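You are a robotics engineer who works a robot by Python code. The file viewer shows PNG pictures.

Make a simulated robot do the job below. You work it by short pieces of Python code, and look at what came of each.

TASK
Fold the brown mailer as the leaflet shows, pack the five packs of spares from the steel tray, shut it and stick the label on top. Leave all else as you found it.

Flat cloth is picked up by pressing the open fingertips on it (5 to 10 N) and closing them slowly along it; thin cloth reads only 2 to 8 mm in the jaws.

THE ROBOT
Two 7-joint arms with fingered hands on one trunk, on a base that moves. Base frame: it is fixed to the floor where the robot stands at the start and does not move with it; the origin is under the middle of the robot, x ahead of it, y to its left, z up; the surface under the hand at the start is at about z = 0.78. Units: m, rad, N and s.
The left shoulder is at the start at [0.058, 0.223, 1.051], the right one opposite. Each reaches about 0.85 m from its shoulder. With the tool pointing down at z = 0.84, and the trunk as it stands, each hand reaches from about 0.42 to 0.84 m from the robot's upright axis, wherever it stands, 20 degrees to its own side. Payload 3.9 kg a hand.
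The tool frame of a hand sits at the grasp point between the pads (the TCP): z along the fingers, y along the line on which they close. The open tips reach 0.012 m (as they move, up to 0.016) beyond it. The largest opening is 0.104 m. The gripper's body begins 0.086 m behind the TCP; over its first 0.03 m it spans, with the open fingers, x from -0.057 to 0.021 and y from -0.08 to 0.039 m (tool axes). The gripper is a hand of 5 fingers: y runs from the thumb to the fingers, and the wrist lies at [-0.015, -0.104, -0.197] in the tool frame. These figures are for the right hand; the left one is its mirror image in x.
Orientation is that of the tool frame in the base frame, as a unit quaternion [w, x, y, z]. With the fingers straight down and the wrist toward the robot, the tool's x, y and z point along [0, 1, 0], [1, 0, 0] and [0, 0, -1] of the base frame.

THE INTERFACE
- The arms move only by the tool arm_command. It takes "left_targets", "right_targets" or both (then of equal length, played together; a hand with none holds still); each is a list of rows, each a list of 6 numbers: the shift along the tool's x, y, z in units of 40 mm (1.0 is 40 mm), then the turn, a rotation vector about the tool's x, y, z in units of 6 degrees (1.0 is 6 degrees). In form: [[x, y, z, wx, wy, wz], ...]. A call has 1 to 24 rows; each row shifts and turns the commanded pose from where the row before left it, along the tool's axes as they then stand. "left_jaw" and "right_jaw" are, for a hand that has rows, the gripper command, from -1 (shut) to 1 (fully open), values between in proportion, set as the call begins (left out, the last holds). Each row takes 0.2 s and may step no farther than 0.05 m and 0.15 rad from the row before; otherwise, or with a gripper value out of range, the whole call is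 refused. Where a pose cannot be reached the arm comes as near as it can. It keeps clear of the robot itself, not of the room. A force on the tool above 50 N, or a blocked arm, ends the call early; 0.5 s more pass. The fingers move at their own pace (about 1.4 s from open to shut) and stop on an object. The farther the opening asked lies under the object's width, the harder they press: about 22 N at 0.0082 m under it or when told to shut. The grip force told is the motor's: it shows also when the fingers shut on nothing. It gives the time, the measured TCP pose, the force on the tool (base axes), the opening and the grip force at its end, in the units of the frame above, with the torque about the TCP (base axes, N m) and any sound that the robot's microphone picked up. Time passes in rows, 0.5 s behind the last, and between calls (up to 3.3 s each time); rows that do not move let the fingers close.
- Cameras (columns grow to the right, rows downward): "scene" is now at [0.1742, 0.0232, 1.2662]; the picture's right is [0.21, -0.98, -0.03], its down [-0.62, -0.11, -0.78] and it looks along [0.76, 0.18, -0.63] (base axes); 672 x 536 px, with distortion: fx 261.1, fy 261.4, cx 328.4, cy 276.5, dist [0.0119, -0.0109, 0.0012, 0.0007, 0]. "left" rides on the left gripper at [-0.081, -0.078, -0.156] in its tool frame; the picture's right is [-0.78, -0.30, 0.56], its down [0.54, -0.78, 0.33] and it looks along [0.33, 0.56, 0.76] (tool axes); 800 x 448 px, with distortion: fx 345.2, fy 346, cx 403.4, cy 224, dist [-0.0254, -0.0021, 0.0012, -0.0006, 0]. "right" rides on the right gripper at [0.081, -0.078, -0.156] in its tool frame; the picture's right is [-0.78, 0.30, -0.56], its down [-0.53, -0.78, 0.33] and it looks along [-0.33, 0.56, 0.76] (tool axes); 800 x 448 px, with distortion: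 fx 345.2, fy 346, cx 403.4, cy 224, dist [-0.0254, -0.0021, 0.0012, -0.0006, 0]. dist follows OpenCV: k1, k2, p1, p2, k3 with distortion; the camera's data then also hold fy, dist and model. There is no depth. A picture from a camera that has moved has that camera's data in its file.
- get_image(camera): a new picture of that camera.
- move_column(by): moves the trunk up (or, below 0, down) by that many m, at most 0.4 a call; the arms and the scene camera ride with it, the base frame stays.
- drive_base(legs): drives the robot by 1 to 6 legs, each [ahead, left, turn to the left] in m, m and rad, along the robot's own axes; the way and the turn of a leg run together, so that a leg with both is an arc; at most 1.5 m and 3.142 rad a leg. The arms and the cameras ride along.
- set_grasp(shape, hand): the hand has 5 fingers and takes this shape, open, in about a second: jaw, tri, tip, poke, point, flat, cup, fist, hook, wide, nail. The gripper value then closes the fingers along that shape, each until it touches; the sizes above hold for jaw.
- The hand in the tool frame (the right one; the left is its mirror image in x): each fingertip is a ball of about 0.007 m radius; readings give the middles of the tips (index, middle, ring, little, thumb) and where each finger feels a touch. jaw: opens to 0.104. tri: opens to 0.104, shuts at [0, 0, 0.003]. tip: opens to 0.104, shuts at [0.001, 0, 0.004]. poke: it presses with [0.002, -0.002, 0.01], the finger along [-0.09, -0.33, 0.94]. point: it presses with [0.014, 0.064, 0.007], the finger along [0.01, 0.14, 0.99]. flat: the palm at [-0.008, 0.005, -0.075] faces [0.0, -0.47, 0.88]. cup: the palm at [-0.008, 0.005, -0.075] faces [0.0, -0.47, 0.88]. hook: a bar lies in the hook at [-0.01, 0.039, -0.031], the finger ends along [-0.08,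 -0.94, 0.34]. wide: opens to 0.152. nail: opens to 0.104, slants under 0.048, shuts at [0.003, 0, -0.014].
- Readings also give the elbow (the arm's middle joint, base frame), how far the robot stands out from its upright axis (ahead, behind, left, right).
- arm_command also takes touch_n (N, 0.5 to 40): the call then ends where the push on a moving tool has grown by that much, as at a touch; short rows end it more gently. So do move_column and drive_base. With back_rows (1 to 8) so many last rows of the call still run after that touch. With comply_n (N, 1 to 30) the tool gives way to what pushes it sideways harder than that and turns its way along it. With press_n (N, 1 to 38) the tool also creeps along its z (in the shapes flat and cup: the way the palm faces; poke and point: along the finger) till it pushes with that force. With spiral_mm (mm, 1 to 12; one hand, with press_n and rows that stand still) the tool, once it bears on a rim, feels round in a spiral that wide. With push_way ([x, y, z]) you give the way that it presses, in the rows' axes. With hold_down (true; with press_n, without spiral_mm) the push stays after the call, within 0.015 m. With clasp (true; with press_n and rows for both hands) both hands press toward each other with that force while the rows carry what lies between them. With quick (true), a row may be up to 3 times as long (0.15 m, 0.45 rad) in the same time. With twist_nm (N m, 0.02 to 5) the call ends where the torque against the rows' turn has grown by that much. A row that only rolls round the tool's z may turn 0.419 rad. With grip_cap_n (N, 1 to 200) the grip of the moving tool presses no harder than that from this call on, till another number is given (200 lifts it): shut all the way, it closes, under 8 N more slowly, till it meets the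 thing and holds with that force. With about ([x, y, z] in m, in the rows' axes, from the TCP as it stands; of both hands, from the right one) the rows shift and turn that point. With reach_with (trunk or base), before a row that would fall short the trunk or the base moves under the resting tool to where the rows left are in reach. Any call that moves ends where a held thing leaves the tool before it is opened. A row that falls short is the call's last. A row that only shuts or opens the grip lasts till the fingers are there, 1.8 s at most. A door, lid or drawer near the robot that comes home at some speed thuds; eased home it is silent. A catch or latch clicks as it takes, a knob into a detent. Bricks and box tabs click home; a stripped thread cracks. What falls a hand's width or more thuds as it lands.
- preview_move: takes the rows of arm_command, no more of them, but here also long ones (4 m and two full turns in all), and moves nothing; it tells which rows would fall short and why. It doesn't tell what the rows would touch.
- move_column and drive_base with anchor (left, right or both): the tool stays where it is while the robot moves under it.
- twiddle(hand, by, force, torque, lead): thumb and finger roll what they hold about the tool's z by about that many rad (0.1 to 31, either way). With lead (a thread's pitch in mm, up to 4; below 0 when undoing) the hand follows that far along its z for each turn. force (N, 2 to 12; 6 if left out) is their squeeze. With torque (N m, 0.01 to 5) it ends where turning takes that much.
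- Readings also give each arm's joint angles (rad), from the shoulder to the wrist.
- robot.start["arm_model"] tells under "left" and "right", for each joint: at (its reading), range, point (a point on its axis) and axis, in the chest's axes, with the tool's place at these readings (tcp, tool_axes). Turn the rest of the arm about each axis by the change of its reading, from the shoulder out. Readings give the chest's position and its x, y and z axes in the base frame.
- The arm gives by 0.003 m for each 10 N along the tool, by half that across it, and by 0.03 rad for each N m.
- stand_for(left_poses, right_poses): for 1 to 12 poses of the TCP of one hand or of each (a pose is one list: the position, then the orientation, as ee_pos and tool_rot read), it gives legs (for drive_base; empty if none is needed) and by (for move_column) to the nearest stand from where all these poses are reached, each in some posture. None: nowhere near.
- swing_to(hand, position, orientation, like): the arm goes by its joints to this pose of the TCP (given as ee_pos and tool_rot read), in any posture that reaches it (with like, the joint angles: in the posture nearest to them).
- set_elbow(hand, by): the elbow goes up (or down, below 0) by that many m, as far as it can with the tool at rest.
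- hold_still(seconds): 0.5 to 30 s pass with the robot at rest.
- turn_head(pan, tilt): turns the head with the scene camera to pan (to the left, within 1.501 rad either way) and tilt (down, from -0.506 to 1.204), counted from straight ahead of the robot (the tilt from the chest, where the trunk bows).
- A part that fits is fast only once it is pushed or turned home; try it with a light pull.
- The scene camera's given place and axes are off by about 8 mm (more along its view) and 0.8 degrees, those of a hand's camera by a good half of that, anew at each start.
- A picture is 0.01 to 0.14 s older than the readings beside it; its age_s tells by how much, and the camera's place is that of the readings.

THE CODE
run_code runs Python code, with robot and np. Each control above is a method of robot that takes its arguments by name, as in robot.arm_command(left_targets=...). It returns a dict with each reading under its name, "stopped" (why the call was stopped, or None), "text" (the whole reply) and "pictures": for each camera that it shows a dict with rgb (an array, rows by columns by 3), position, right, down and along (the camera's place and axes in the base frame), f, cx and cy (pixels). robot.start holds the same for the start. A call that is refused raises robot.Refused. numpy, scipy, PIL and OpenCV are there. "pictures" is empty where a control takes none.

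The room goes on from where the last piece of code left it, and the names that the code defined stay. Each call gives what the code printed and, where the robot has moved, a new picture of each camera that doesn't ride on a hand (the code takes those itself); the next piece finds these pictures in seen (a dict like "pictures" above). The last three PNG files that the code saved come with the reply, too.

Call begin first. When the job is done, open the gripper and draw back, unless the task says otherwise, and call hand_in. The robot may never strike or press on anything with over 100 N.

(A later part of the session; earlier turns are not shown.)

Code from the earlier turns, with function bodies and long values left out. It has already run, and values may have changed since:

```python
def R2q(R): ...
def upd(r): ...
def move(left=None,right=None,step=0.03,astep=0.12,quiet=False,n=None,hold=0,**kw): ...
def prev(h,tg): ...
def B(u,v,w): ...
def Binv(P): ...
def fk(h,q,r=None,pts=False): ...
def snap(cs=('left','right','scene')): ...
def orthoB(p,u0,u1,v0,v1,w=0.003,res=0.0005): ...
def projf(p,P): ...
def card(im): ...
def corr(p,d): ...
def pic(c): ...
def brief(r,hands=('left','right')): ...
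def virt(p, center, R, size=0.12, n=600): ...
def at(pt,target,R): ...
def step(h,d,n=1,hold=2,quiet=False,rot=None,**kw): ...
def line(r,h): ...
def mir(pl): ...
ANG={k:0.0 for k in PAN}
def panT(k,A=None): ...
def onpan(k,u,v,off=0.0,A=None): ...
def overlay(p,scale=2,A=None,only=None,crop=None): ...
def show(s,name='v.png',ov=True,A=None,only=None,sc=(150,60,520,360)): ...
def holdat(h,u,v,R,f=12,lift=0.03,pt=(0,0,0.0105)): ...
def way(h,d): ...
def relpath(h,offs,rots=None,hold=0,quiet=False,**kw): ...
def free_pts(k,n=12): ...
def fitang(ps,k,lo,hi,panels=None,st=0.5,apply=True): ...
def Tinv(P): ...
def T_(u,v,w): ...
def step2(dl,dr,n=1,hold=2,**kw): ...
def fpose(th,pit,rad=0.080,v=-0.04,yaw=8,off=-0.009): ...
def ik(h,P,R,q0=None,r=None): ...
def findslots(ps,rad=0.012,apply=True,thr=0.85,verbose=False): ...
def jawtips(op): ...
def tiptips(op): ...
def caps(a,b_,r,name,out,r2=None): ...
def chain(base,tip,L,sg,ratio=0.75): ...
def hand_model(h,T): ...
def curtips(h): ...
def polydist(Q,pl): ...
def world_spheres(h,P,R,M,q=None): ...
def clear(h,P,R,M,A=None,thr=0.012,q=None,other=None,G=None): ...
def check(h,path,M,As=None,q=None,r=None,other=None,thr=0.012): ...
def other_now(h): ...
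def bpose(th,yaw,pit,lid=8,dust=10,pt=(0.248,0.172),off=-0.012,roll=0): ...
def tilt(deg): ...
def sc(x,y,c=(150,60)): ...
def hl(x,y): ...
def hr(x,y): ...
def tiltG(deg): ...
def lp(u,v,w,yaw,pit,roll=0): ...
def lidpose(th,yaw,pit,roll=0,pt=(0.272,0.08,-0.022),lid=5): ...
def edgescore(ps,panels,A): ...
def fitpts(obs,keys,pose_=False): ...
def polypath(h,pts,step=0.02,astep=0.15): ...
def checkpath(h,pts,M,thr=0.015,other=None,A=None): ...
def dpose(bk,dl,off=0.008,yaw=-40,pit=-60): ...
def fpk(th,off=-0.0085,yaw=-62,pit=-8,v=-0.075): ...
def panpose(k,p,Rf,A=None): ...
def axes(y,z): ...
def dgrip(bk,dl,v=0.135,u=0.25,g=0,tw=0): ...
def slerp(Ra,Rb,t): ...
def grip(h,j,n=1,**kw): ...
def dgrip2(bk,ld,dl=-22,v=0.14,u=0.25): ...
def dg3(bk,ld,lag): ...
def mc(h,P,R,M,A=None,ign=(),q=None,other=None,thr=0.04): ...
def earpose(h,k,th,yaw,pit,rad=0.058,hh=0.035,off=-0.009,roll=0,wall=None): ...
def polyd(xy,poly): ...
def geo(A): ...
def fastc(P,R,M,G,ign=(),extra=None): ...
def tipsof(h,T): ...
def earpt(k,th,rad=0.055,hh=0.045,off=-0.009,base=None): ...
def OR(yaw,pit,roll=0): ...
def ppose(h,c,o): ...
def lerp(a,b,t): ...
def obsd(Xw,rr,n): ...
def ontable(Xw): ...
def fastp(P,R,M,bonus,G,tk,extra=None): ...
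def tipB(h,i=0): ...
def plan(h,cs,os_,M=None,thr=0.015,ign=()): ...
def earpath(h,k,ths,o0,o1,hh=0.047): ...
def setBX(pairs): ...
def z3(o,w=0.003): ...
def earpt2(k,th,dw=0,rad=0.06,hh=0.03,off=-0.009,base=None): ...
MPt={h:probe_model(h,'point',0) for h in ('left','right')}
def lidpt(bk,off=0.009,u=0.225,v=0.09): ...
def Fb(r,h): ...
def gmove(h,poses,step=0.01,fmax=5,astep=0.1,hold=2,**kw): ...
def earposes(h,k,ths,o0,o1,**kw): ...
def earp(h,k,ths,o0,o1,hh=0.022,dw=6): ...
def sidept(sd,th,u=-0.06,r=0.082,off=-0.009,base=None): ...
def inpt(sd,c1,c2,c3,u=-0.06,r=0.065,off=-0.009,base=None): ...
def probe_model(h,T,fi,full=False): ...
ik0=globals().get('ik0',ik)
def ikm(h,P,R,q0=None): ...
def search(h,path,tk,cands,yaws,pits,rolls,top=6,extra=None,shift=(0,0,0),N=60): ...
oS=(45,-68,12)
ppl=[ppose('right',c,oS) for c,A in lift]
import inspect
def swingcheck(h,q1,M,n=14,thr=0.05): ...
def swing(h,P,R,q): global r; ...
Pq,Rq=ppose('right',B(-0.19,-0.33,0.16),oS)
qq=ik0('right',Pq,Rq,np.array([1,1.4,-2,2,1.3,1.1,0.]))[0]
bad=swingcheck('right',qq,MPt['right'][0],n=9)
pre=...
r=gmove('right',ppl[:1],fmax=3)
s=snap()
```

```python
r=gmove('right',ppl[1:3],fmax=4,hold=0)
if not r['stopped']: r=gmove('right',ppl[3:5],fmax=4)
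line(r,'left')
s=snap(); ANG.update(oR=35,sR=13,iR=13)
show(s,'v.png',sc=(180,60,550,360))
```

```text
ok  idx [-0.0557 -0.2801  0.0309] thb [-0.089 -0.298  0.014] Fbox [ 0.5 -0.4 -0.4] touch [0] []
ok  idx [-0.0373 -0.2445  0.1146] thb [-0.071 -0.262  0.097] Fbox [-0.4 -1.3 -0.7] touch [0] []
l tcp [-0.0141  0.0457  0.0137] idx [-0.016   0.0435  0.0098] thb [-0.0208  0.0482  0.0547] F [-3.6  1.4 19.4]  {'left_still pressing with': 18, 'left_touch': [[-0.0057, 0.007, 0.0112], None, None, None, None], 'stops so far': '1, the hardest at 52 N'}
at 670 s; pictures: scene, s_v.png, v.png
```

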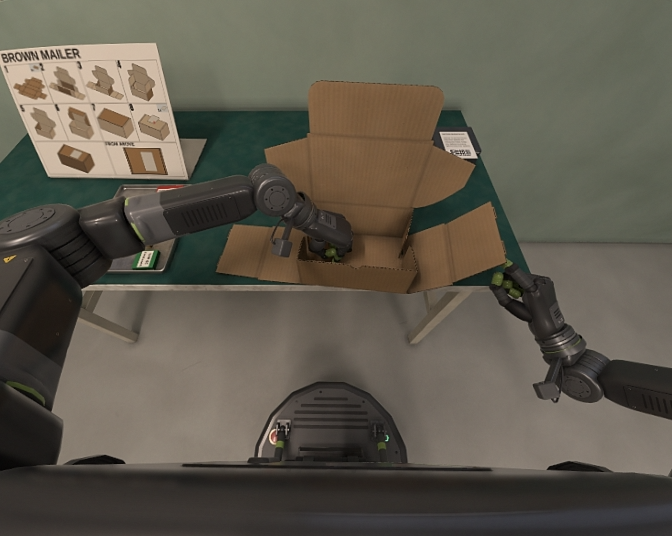

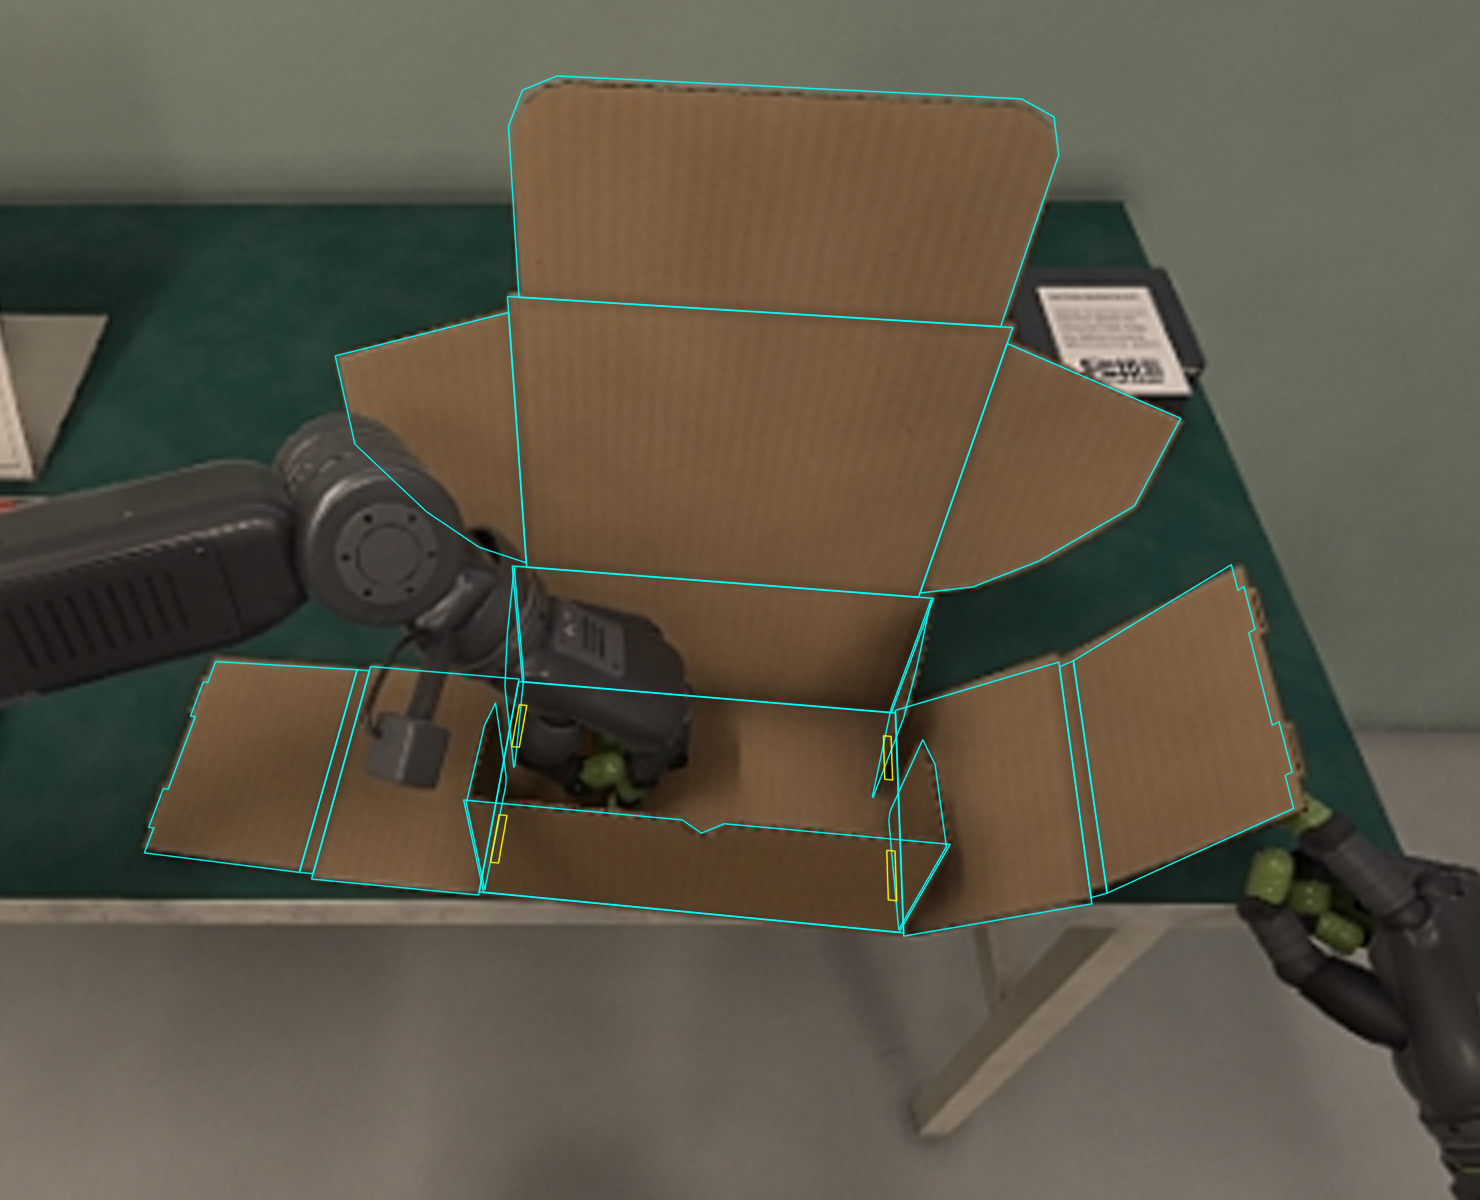

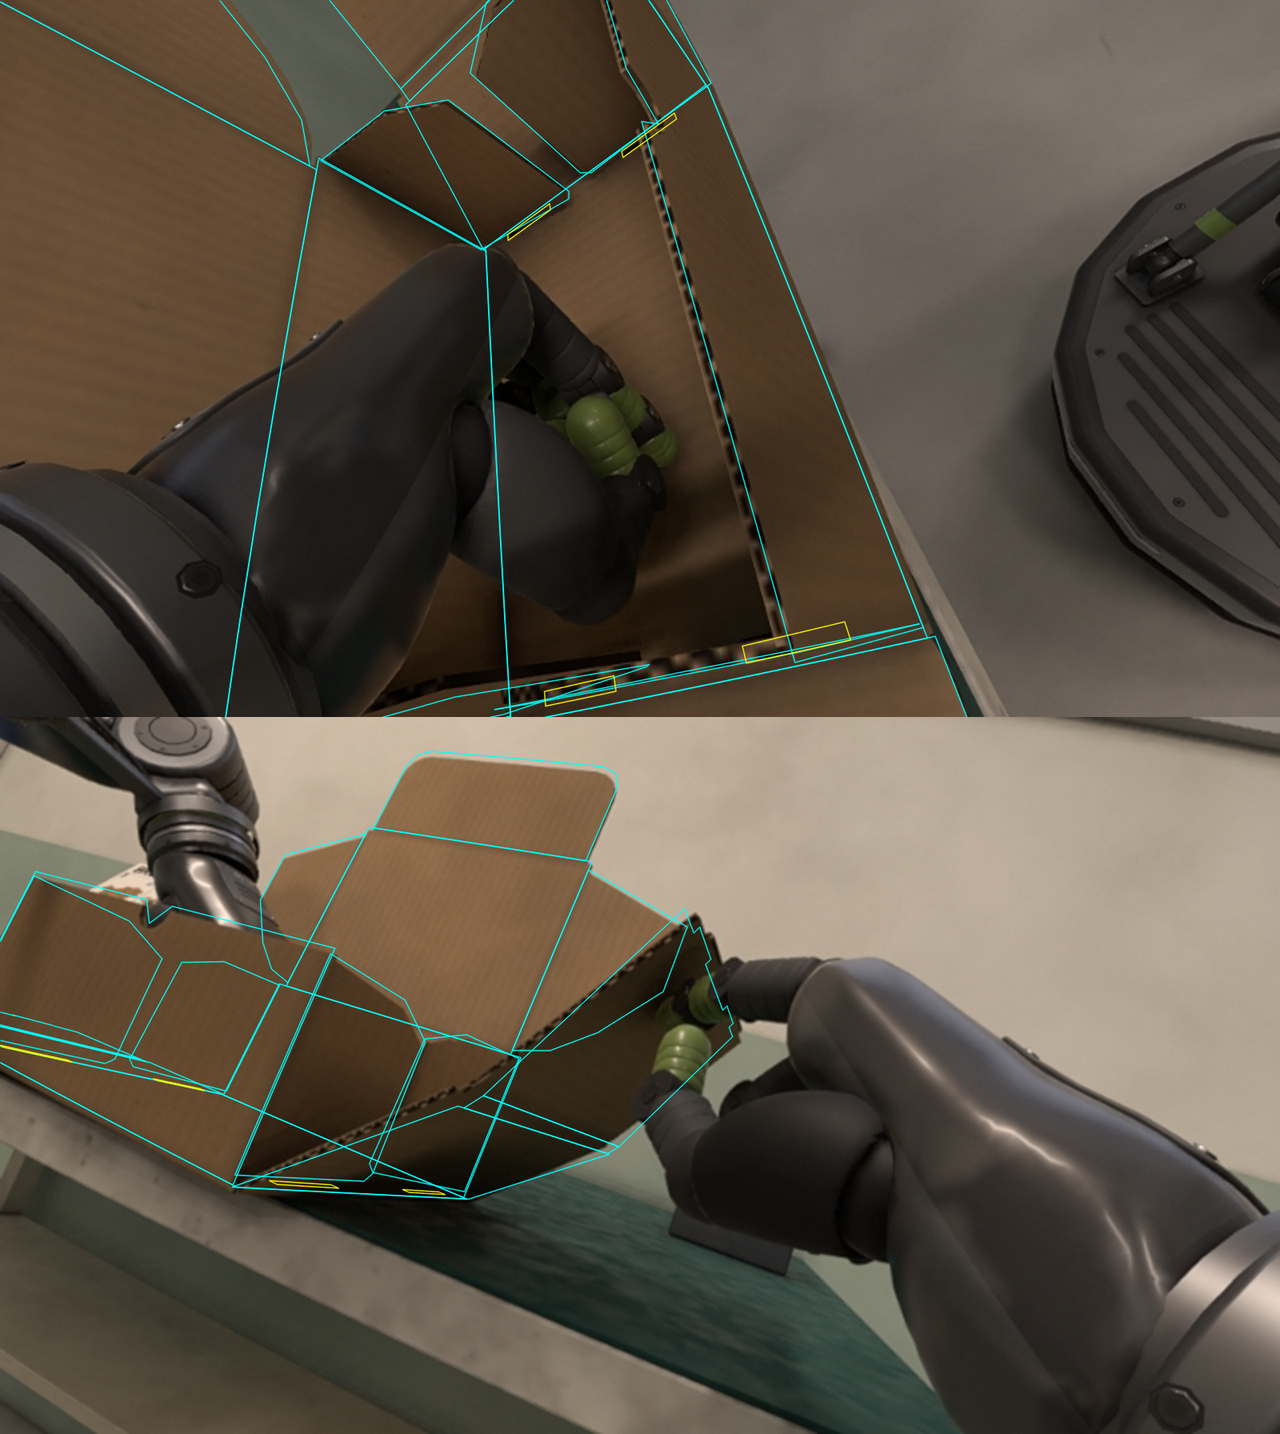

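```python
lift2=[inpt('R',c1,9,8,u=u,r=0.06) for c1,u in ((50,-0.035),(62,-0.03),(74,-0.025),(84,-0.02),(92,-0.02))]
os2=[lerp(oS,(65,-55,10),t) for t in np.linspace(0.2,1,5)]
pp2=plan('right',lift2,os2,thr=0.012)
r=gmove('right',pp2[:3],fmax=4,hold=0,step=0.012)
if not r['stopped']: r=gmove('right',pp2[3:],fmax=4)
line(r,'left')
s=snap(); ANG.update(oR=90,sR=10,iR=10)
show(s,'v.png',sc=(180,60,550,360))
```

```text
[-0.035 -0.215  0.134]  [ 1.   1.5 -1.9  2.   1.1  1.1  0.1] index3/iR:1 index2/iR:9
[-0.03  -0.185  0.151]  [ 1.   1.5 -1.8  2.   1.1  0.9  0.1] index3/iR:1 index2/iR:11
[-0.025 -0.153  0.162]  [ 1.1  1.5 -1.8  2.1  1.   0.8  0.2] index3/iR:1
[-0.02  -0.124  0.166]  [ 1.1  1.4 -1.8  2.1  1.   0.6  0.2] index3/iR:1
[-0.02  -0.102  0.165]  [ 1.2  1.4 -1.8  2.1  0.9  0.6  0.4] index3/iR:1
ok  idx [-0.0249 -0.1533  0.1633] thb [-0.055 -0.18   0.15 ] Fbox [-0.2 -0.5 -0.6] touch [0] []
ok  idx [-0.0212 -0.1013  0.1626] thb [-0.047 -0.133  0.153] Fbox [ 0.9 -1.8  0.4] touch [0] []
l tcp [-0.014   0.0456  0.0137] idx [-0.0158  0.0434  0.0098] thb [-0.0206  0.048   0.0547] F [-3.8  2.1 19.6]  {'left_still pressing with': 18, 'left_touch': [[-0.0054, 0.0061, 0.0106], None, None, None, None], 'stops so far': '1, the hardest at 52 N'}
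at 678 s; pictures: scene, s_v.png, v.png
```

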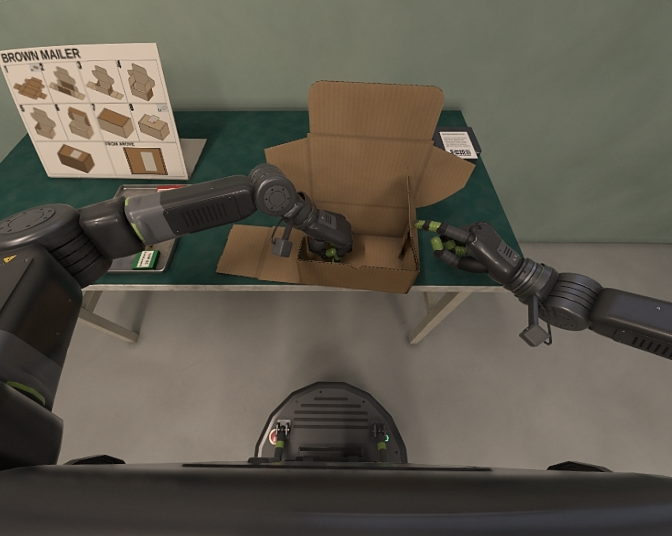

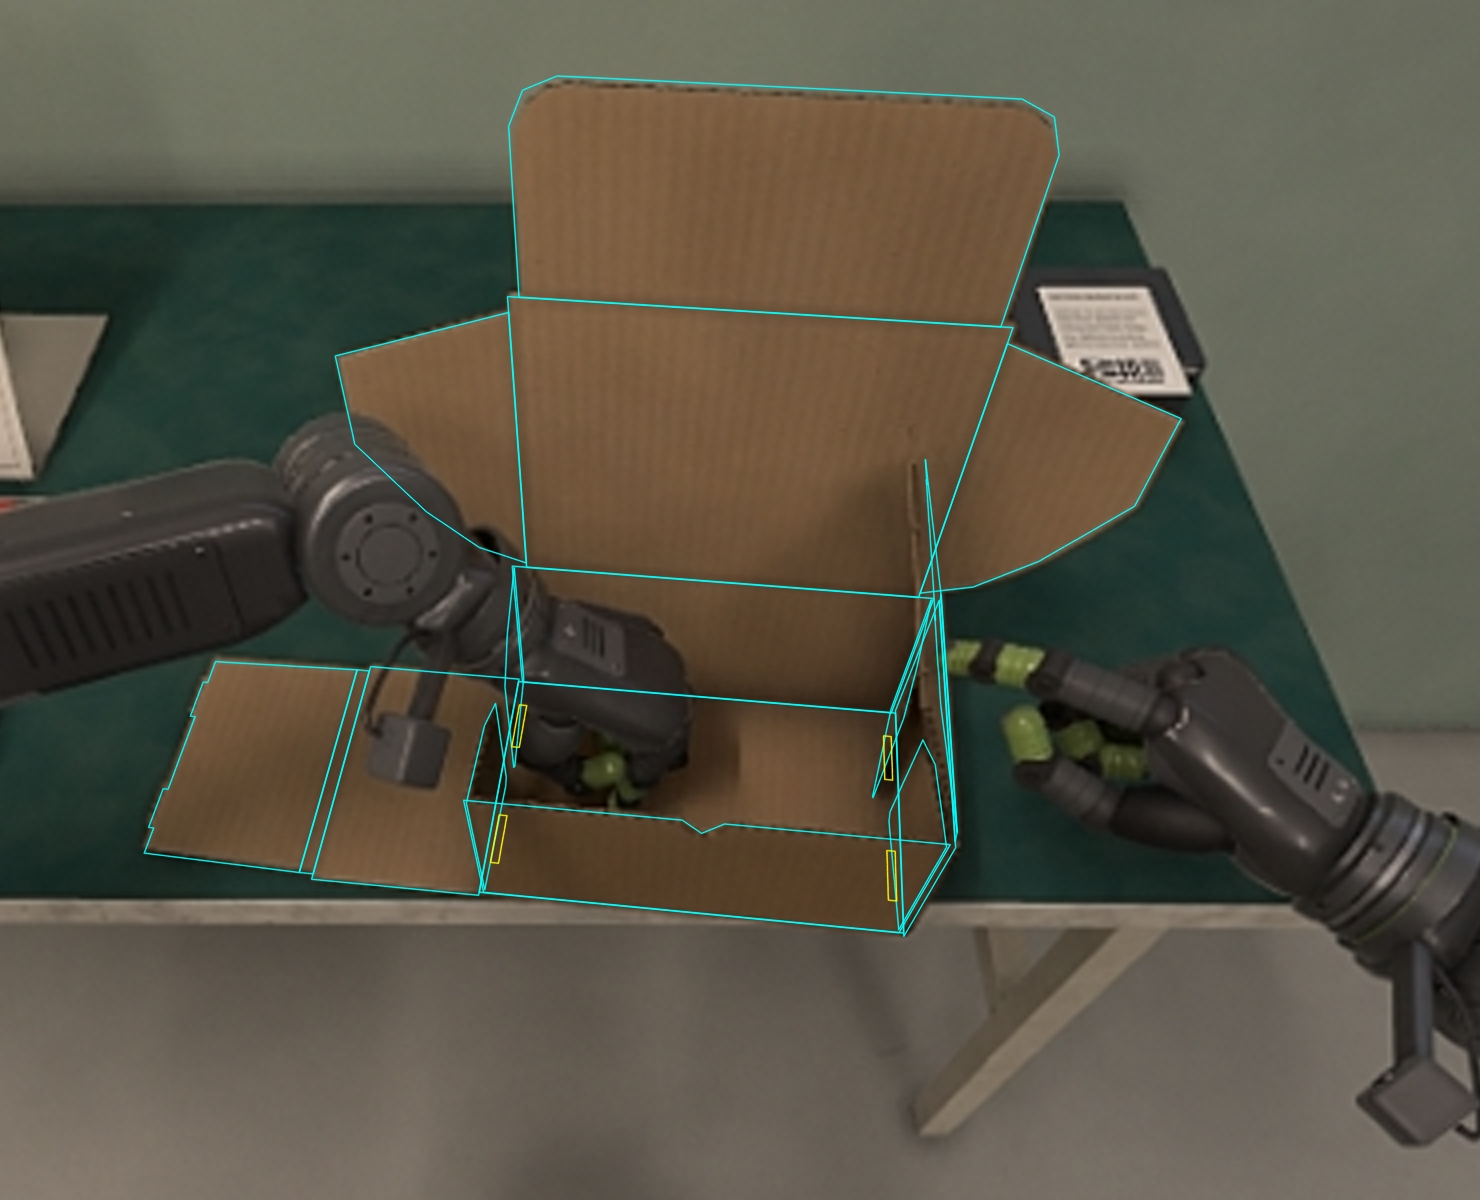

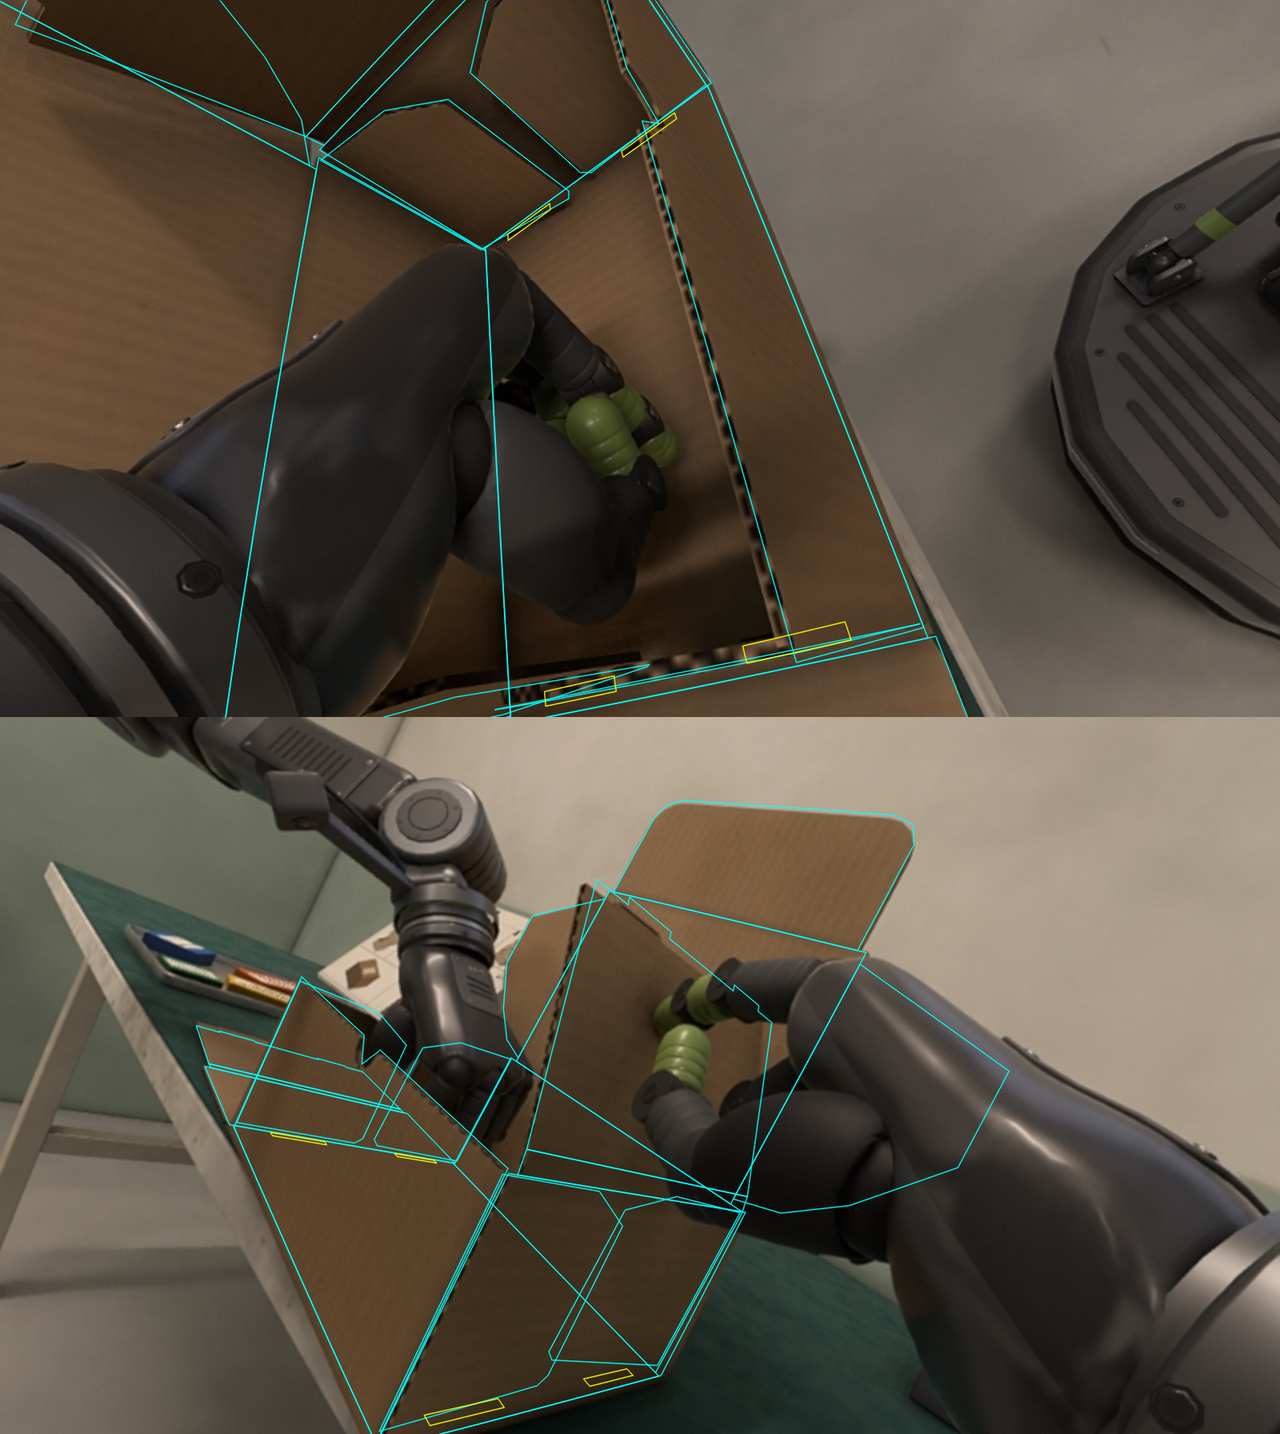

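```python
print(np.round(jawtips(0.07),4)); print(np.round(jawtips(0.02),4))
def rollpose(h,beta,wt,r_=0.06,u0=-0.012,vt=0.128,c1=90,off=-0.009,yawo=0):
    sd='R' if h=='right' else 'L'; sv=-1 if sd=='R' else 1
    c,A=inpt(sd,c1,beta/2,beta/2,u=u0,r=r_,off=off); F=Binv(c); T=np.array([u0,sv*vt,wt])
    d=F-T; dist=np.linalg.norm(d); op=dist-0.0155
    pit=-np.degrees(np.arctan2(d[2],abs(d[1])))
    R=OR(-sv*90+yawo,pit); tp=tipsof(h,jawtips(op)); mid=np.array([0,(tp[0,1]+tp[4,1])/2,(tp[0,2]+tp[4,2])/2])
    return (B(*((F+T)/2))-R@mid,R),op,A,pit
SCHED=[(45,0.072,0.06),(60,0.072,0.06),(75,0.07,0.06),(90,0.068,0.06),(105,0.064,0.06),(120,0.058,0.06),(135,0.052,0.06),(150,0.046,0.058),(165,0.043,0.056),(180,0.042,0.055)]
oth=other_now('left'); q=None; RP=[]
for b,wt,rr in SCHED:
    (P,R),op,A,pit=rollpose('right',b,wt,rr); q,e1,e2=ikm('right',P,R,q); RP.append((P,R))
    print(b,np.round(Binv(P),3),'op',round(op,3),'pit',round(pit),np.round(q,1),clear('right',P,R,hand_model('right',jawtips(op)),A=A,q=q,thr=0.02,other=oth))
def fingerpose(h,c,o,op):
    R=OR(*o); tp=tipsof(h,jawtips(op)); t=np.array([0,tp[0,1],tp[0,2]]); return (c-R@t,R)
app=[]
for c1,b,off,pit in ((50,0,-0.035,-50),(50,0,-0.009,-50),(62,10,-0.009,-52),(76,17,-0.009,-54),(90,22,-0.009,-56)):
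    c,A=inpt('R',c1,b/2,b/2,u=-0.012,r=0.06,off=off); P,R=fingerpose('right',c,(90,pit),0.08); app.append((P,R))
    q=ikm('right',P,R)[0]; print(c1,np.round(q,1),clear('right',P,R,hand_model('right',jawtips(0.08)),A=A,q=q,thr=0.02,other=oth))
x=prev('right',app+RP)
```

```text
[[ 0.006   0.042   0.0033]
 [-0.011   0.042   0.004 ]
 [-0.0277  0.043   0.    ]
 [-0.0427  0.0416 -0.0167]
 [ 0.     -0.043   0.0023]]
[[ 0.006   0.017   0.0038]
 [-0.011   0.017   0.004 ]
 [-0.0272  0.018   0.    ]
 [-0.0422  0.019  -0.0133]
 [ 0.     -0.018   0.0028]]
45 [-0.012 -0.105  0.115] op 0.08 pit -59 [ 1.4  1.1 -1.9  1.6  0.3  1.1  0.9] middle3/iR:-1 index3/iR:0 thumb3/oR:1 ring3/iR:3 thumb3/efR:8 middle2/iR:16 index2/iR:16
60 [-0.012 -0.099  0.109] op 0.078 pit -49 [ 1.6  1.1 -2.   1.7  0.2  0.9  1. ] middle3/iR:-1 index3/iR:0 thumb3/oR:1 ring3/iR:3 thumb3/efR:8 middle2/iR:16 index2/iR:16
75 [-0.012 -0.094  0.101] op 0.076 pit -39 [ 1.7  1.1 -2.1  1.7  0.1  0.8  1.1] middle3/iR:-1 index3/iR:0 thumb3/oR:1 ring3/iR:3 thumb3/efR:8 index2/iR:16 middle2/iR:16
90 [-0.012 -0.091  0.093] op 0.073 pit -30 [ 1.8  1.  -2.2  1.8 -0.   0.7  1.3] middle3/iR:-1 index3/iR:0 thumb3/oR:1 ring3/iR:3 thumb3/efR:8 index2/iR:16 middle2/iR:16
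105 [-0.012 -0.09   0.083] op 0.068 pit -22 [ 2.   0.9 -2.3  1.8 -0.1  0.6  1.4] middle3/iR:-0 index3/iR:0 thumb3/oR:1 ring3/iR:3 thumb3/efR:8 index2/iR:15 thumb2/oR:16
120 [-0.012 -0.091  0.072] op 0.061 pit -16 [ 2.   0.9 -2.4  1.8 -0.2  0.5  1.5] middle3/iR:-0 index3/iR:0 thumb3/oR:1 ring3/iR:3 thumb3/efR:8 little3/iR:14 thumb2/oR:14
135 [-0.012 -0.095  0.061] op 0.052 pit -11 [ 2.1  0.8 -2.5  1.8 -0.2  0.5  1.5] middle3/iR:-0 index3/iR:0 thumb3/oR:1 ring3/iR:3 thumb3/efR:7 little3/iR:11 index2/iR:14
150 [-0.012 -0.1    0.053] op 0.04 pit -8 [ 2.1  0.8 -2.5  1.8 -0.2  0.5  1.6] middle3/iR:0 index3/iR:0 thumb3/oR:1 ring3/iR:2 thumb3/efR:7 little3/iR:8 index2/iR:12
165 [-0.012 -0.107  0.048] op 0.026 pit -5 [ 2.1  0.8 -2.5  1.8 -0.3  0.5  1.7] middle3/iR:0 index3/iR:0 thumb3/oR:1 ring3/iR:2 little3/iR:5 middle3/ebR:7 ring3/ebR:7
180 [-0.012 -0.114  0.046] op 0.012 pit -1 [ 2.1  0.7 -2.5  1.8 -0.5  0.5  1.8] ring3/ebR:-6 little3/ebR:-2 middle3/ebR:-2 index3/iR:0 middle3/iR:0 thumb3/oR:1 middle3/efR:1
50 [ 1.4  1.2 -2.   1.2  0.1  1.5  0.9] middle2/iR:19 middle3/iR:20
50 [ 1.4  1.2 -1.9  1.3  0.1  1.4  1. ] middle2/iR:-7 middle3/iR:-6 ring2/iR:-2 ring3/iR:-2 index2/iR:0 index3/iR:1 middle1/iR:4
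62 [ 1.5  1.2 -1.9  1.4  0.1  1.3  1. ] middle2/iR:-0 middle3/iR:0 index3/iR:1 ring3/iR:2 ring2/iR:6 index2/iR:7 little3/iR:13
76 [ 1.5  1.2 -1.9  1.6  0.2  1.2  1. ] middle3/iR:-0 index3/iR:1 ring3/iR:3 middle2/iR:7 index2/iR:12 ring2/iR:13 little3/iR:18
90 [ 1.5  1.1 -1.9  1.6  0.3  1.1  0.9] middle3/iR:-0 index3/iR:1 ring3/iR:4 middle2/iR:12 index2/iR:16 ring2/iR:18
every row is in reach
right fingertips at the last pose, as now bent (base frame): [[0.335, 0.152, 0.827], [0.34, 0.077, 0.883], [0.354, 0.07, 0.889], [0.365, 0.067, 0.893], [0.323, 0.121, 0.854]]
at 678 s; pictures: scene
```

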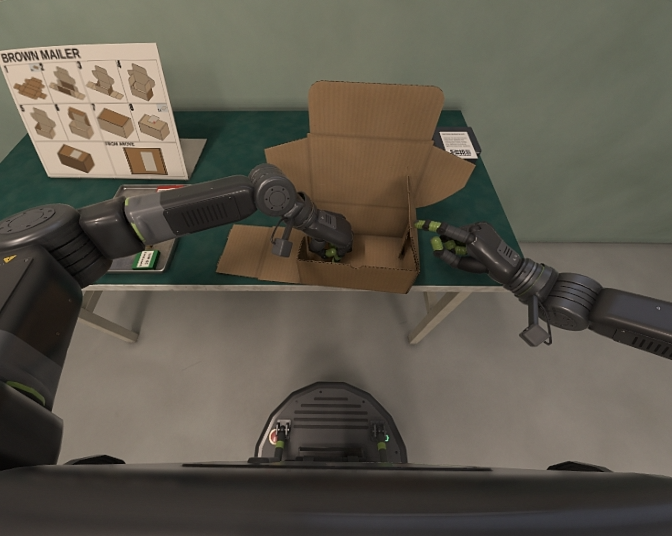

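```python
JW=lambda op: float(np.clip(2*op/0.104-1,-1,1))
back=[ppose('right',inpt('R',c1,3,3,u=-0.025,r=0.06)[0],(65,-56,8)) for c1 in (78,66,54)]+[ppose('right',inpt('R',45,0,0,u=-0.02,r=0.06,off=-0.04)[0],(80,-58,4))]
r=move(right=back,step=0.018,hold=2,quiet=True)
s=snap(); ANG.update(oR=50,sR=0,iR=0); fitang(s,'oR',35,70,['oR','sR','iR'])
show(s,'v.png',sc=(180,60,550,360)); print(tipB('right'))
```

```text
oR -> 57.5 score 69.1 median 27.6
[-0.01920429 -0.26321361  0.0911446 ]
at 681 s; pictures: scene, s_v.png, v.png
```

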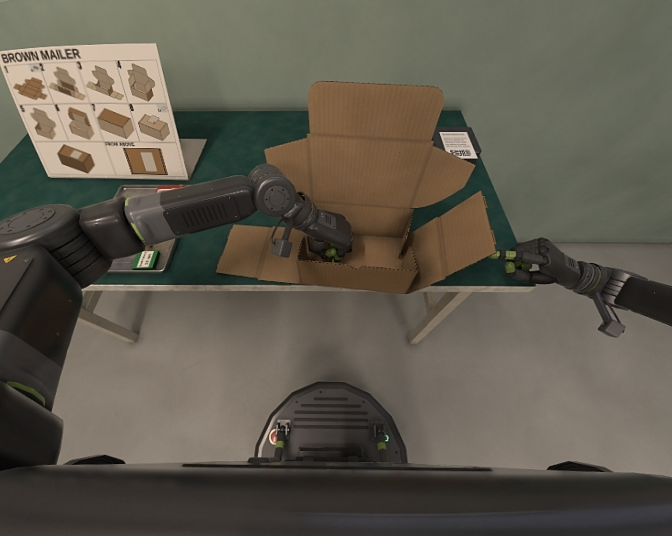

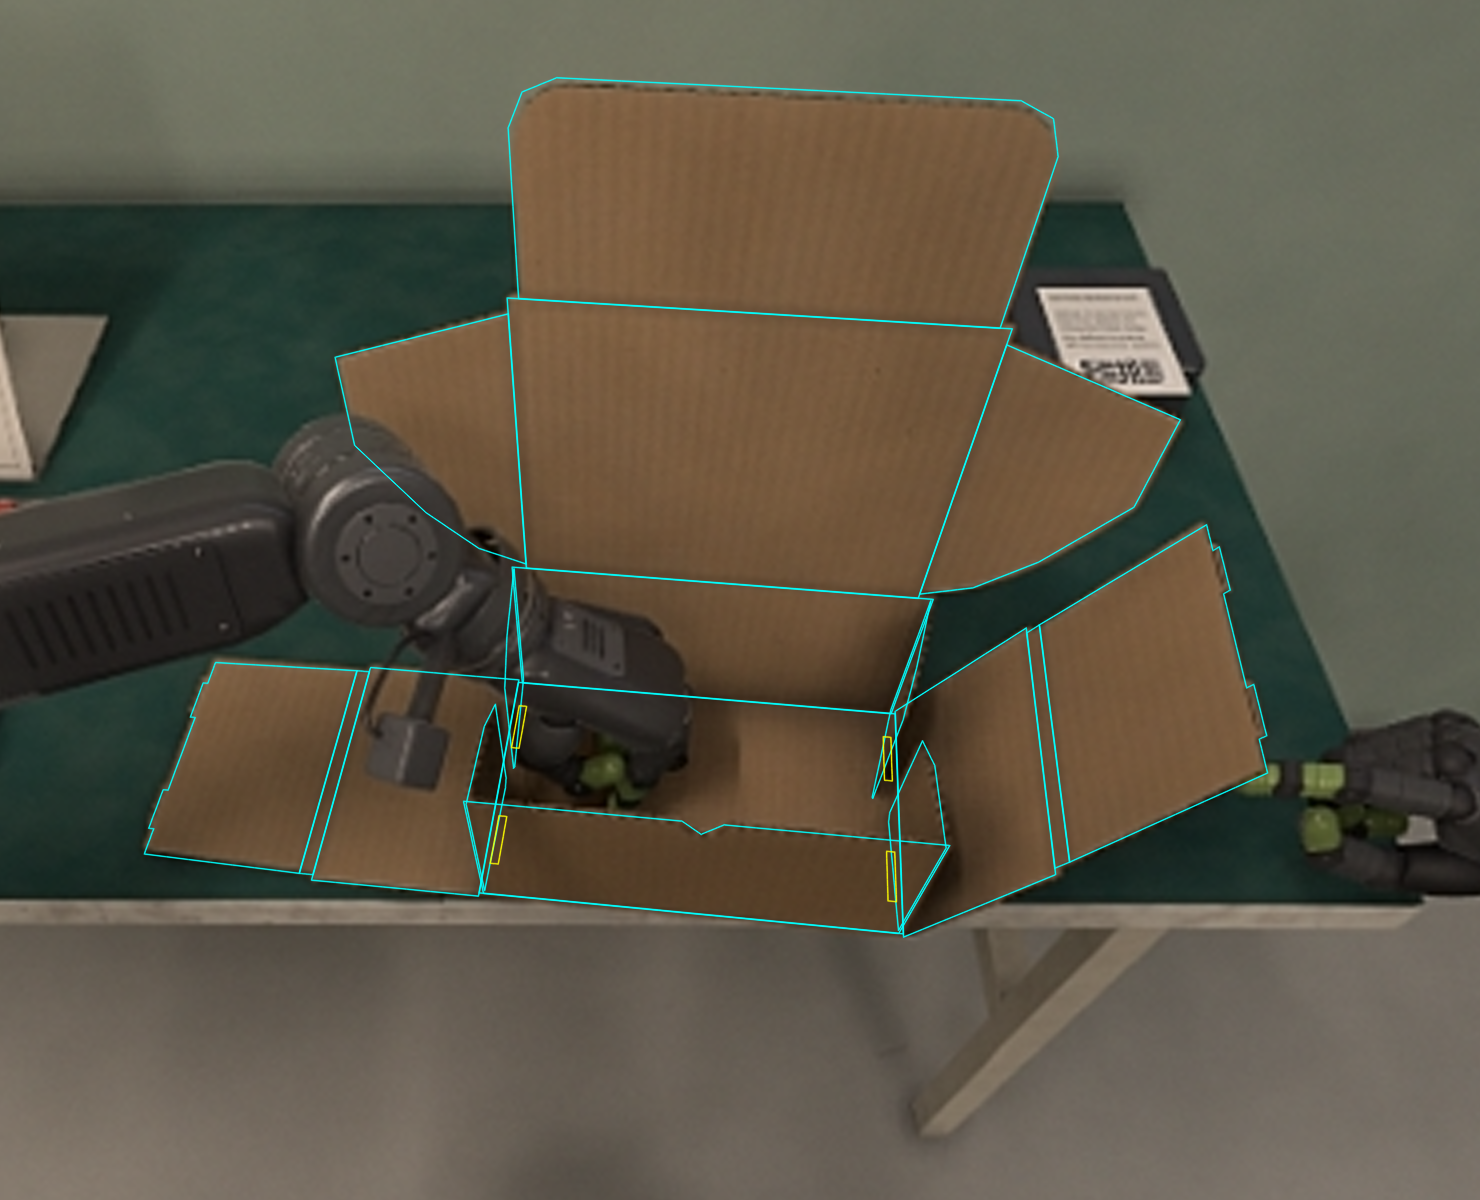

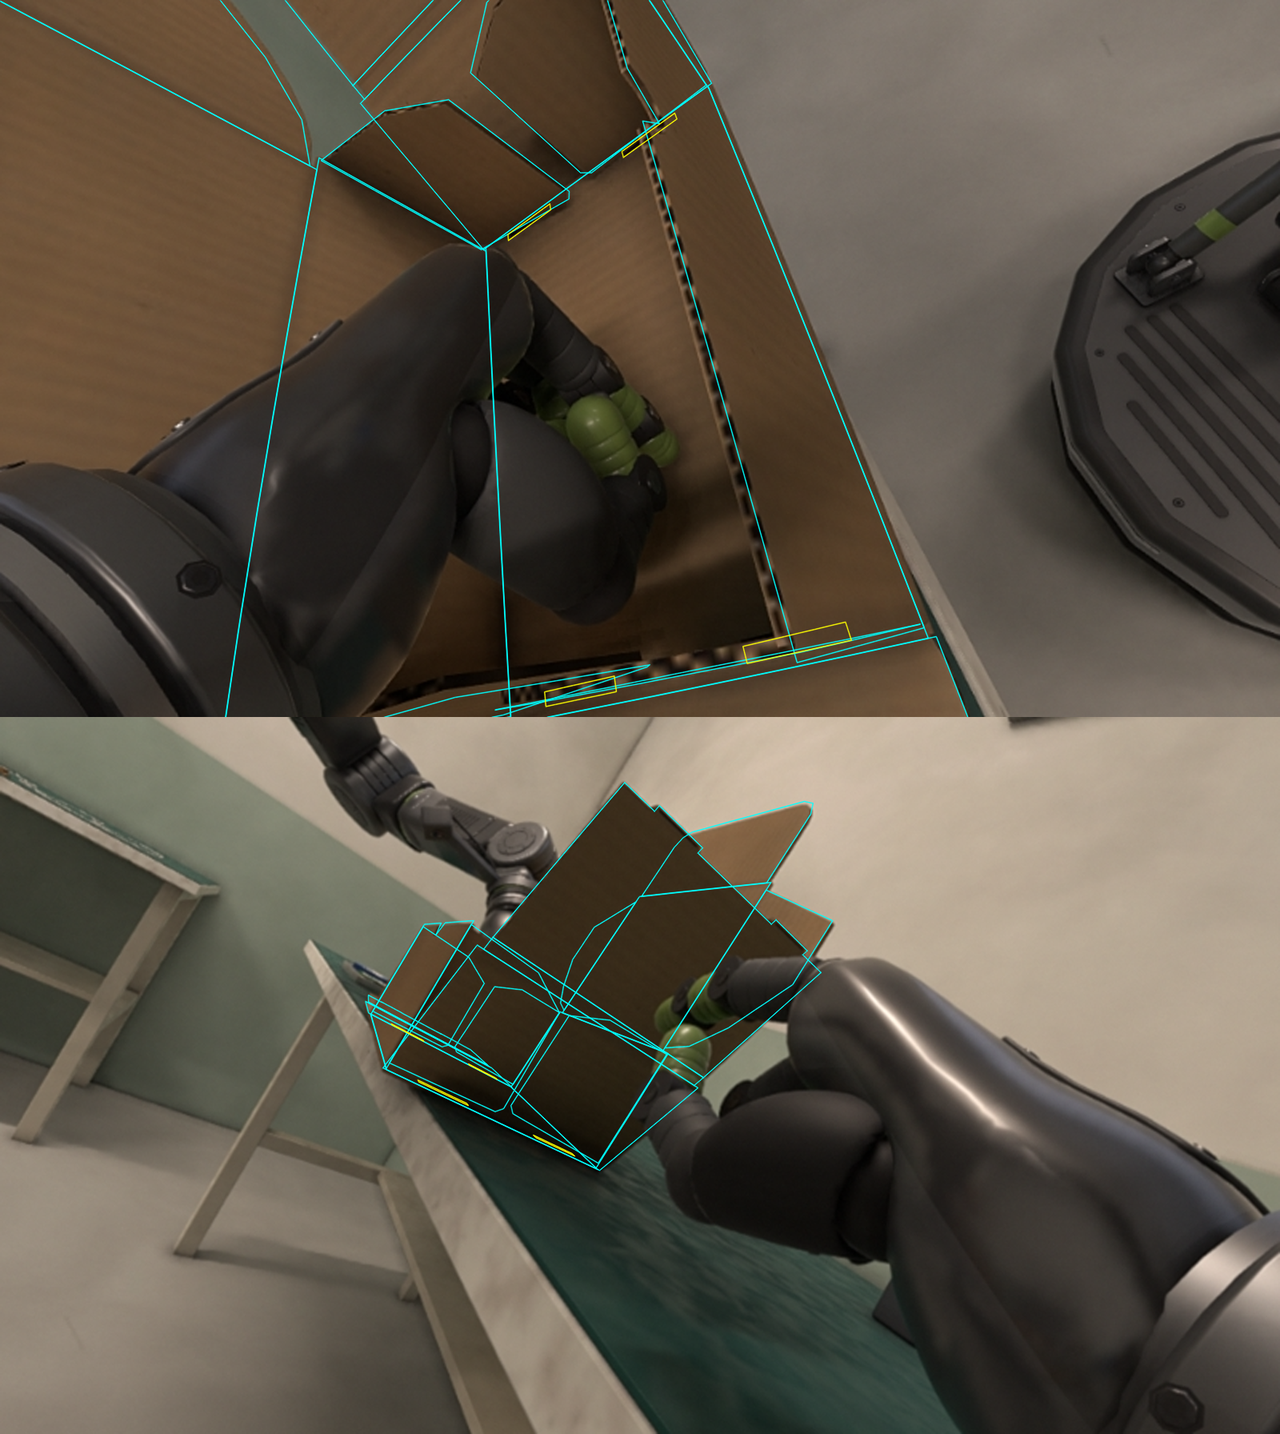

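```python
P0,R0=ppose('right',B(-0.012,-0.275,0.145),(90,-58,0))
print(clear('right',P0,R0,hand_model('right','jaw'),thr=0.03))
r=move(right=[(P0,R0)],step=0.02,hold=1,quiet=True)
r=robot.set_grasp(shape='jaw',hand='right'); upd(r)
r=grip('right',JW(0.08),grip_cap_n=200)
app=[]
for c1,b,off,pit in ((57,0,-0.025,-60),(60,3,-0.009,-60),(68,11,-0.009,-59),(79,18,-0.009,-58),(90,24,-0.009,-58)):
    c,A=inpt('R',c1,b/2,b/2,u=-0.012,r=0.06,off=off); P,R=fingerpose('right',c,(90,pit),0.08); app.append((P,R))
    print(c1,clear('right',P,R,hand_model('right',jawtips(0.08)),A=A,thr=0.012,other=oth))
r=move(right=app[:1],step=0.015,hold=0,quiet=True)
r=gmove('right',app[1:],fmax=5,step=0.012)
s=snap(); ANG.update(oR=90,sR=12,iR=12); show(s,'v.png',sc=(180,60,550,360)); print(r['right_fingertips'])
```

```text
r tcp [ 0.004  -0.3068  0.0897] idx [-0.002  -0.2783  0.1278] thb [ 0.0041 -0.3294  0.0472] F [-0.1 -0.  -0. ]  {'stops so far': '1, the hardest at 52 N'}
None None None
57 
60 middle2/iR:-0 middle3/iR:0 index3/iR:1 ring3/iR:2 ring2/iR:6 index2/iR:7
68 middle3/iR:0 index3/iR:1 ring3/iR:2 middle2/iR:4 index2/iR:10 ring2/iR:11
79 middle3/iR:-0 index3/iR:1 ring3/iR:3 middle2/iR:9
90 middle3/iR:-0 index3/iR:1 ring3/iR:4
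ok  idx [-0.019  -0.0989  0.165 ] thb [-0.013 -0.149  0.084] Fbox [ 0.8 -2.3  0.5] touch [1] []
[[0.0061, 0.0474, 0.0039], [-0.0115, 0.047, 0.0034], [-0.0261, 0.0482, 0.0001], [-0.043, 0.0485, -0.0144], [-0.0002, -0.048, 0.0035]]
at 692 s; pictures: scene, s_v.png, v.png
```

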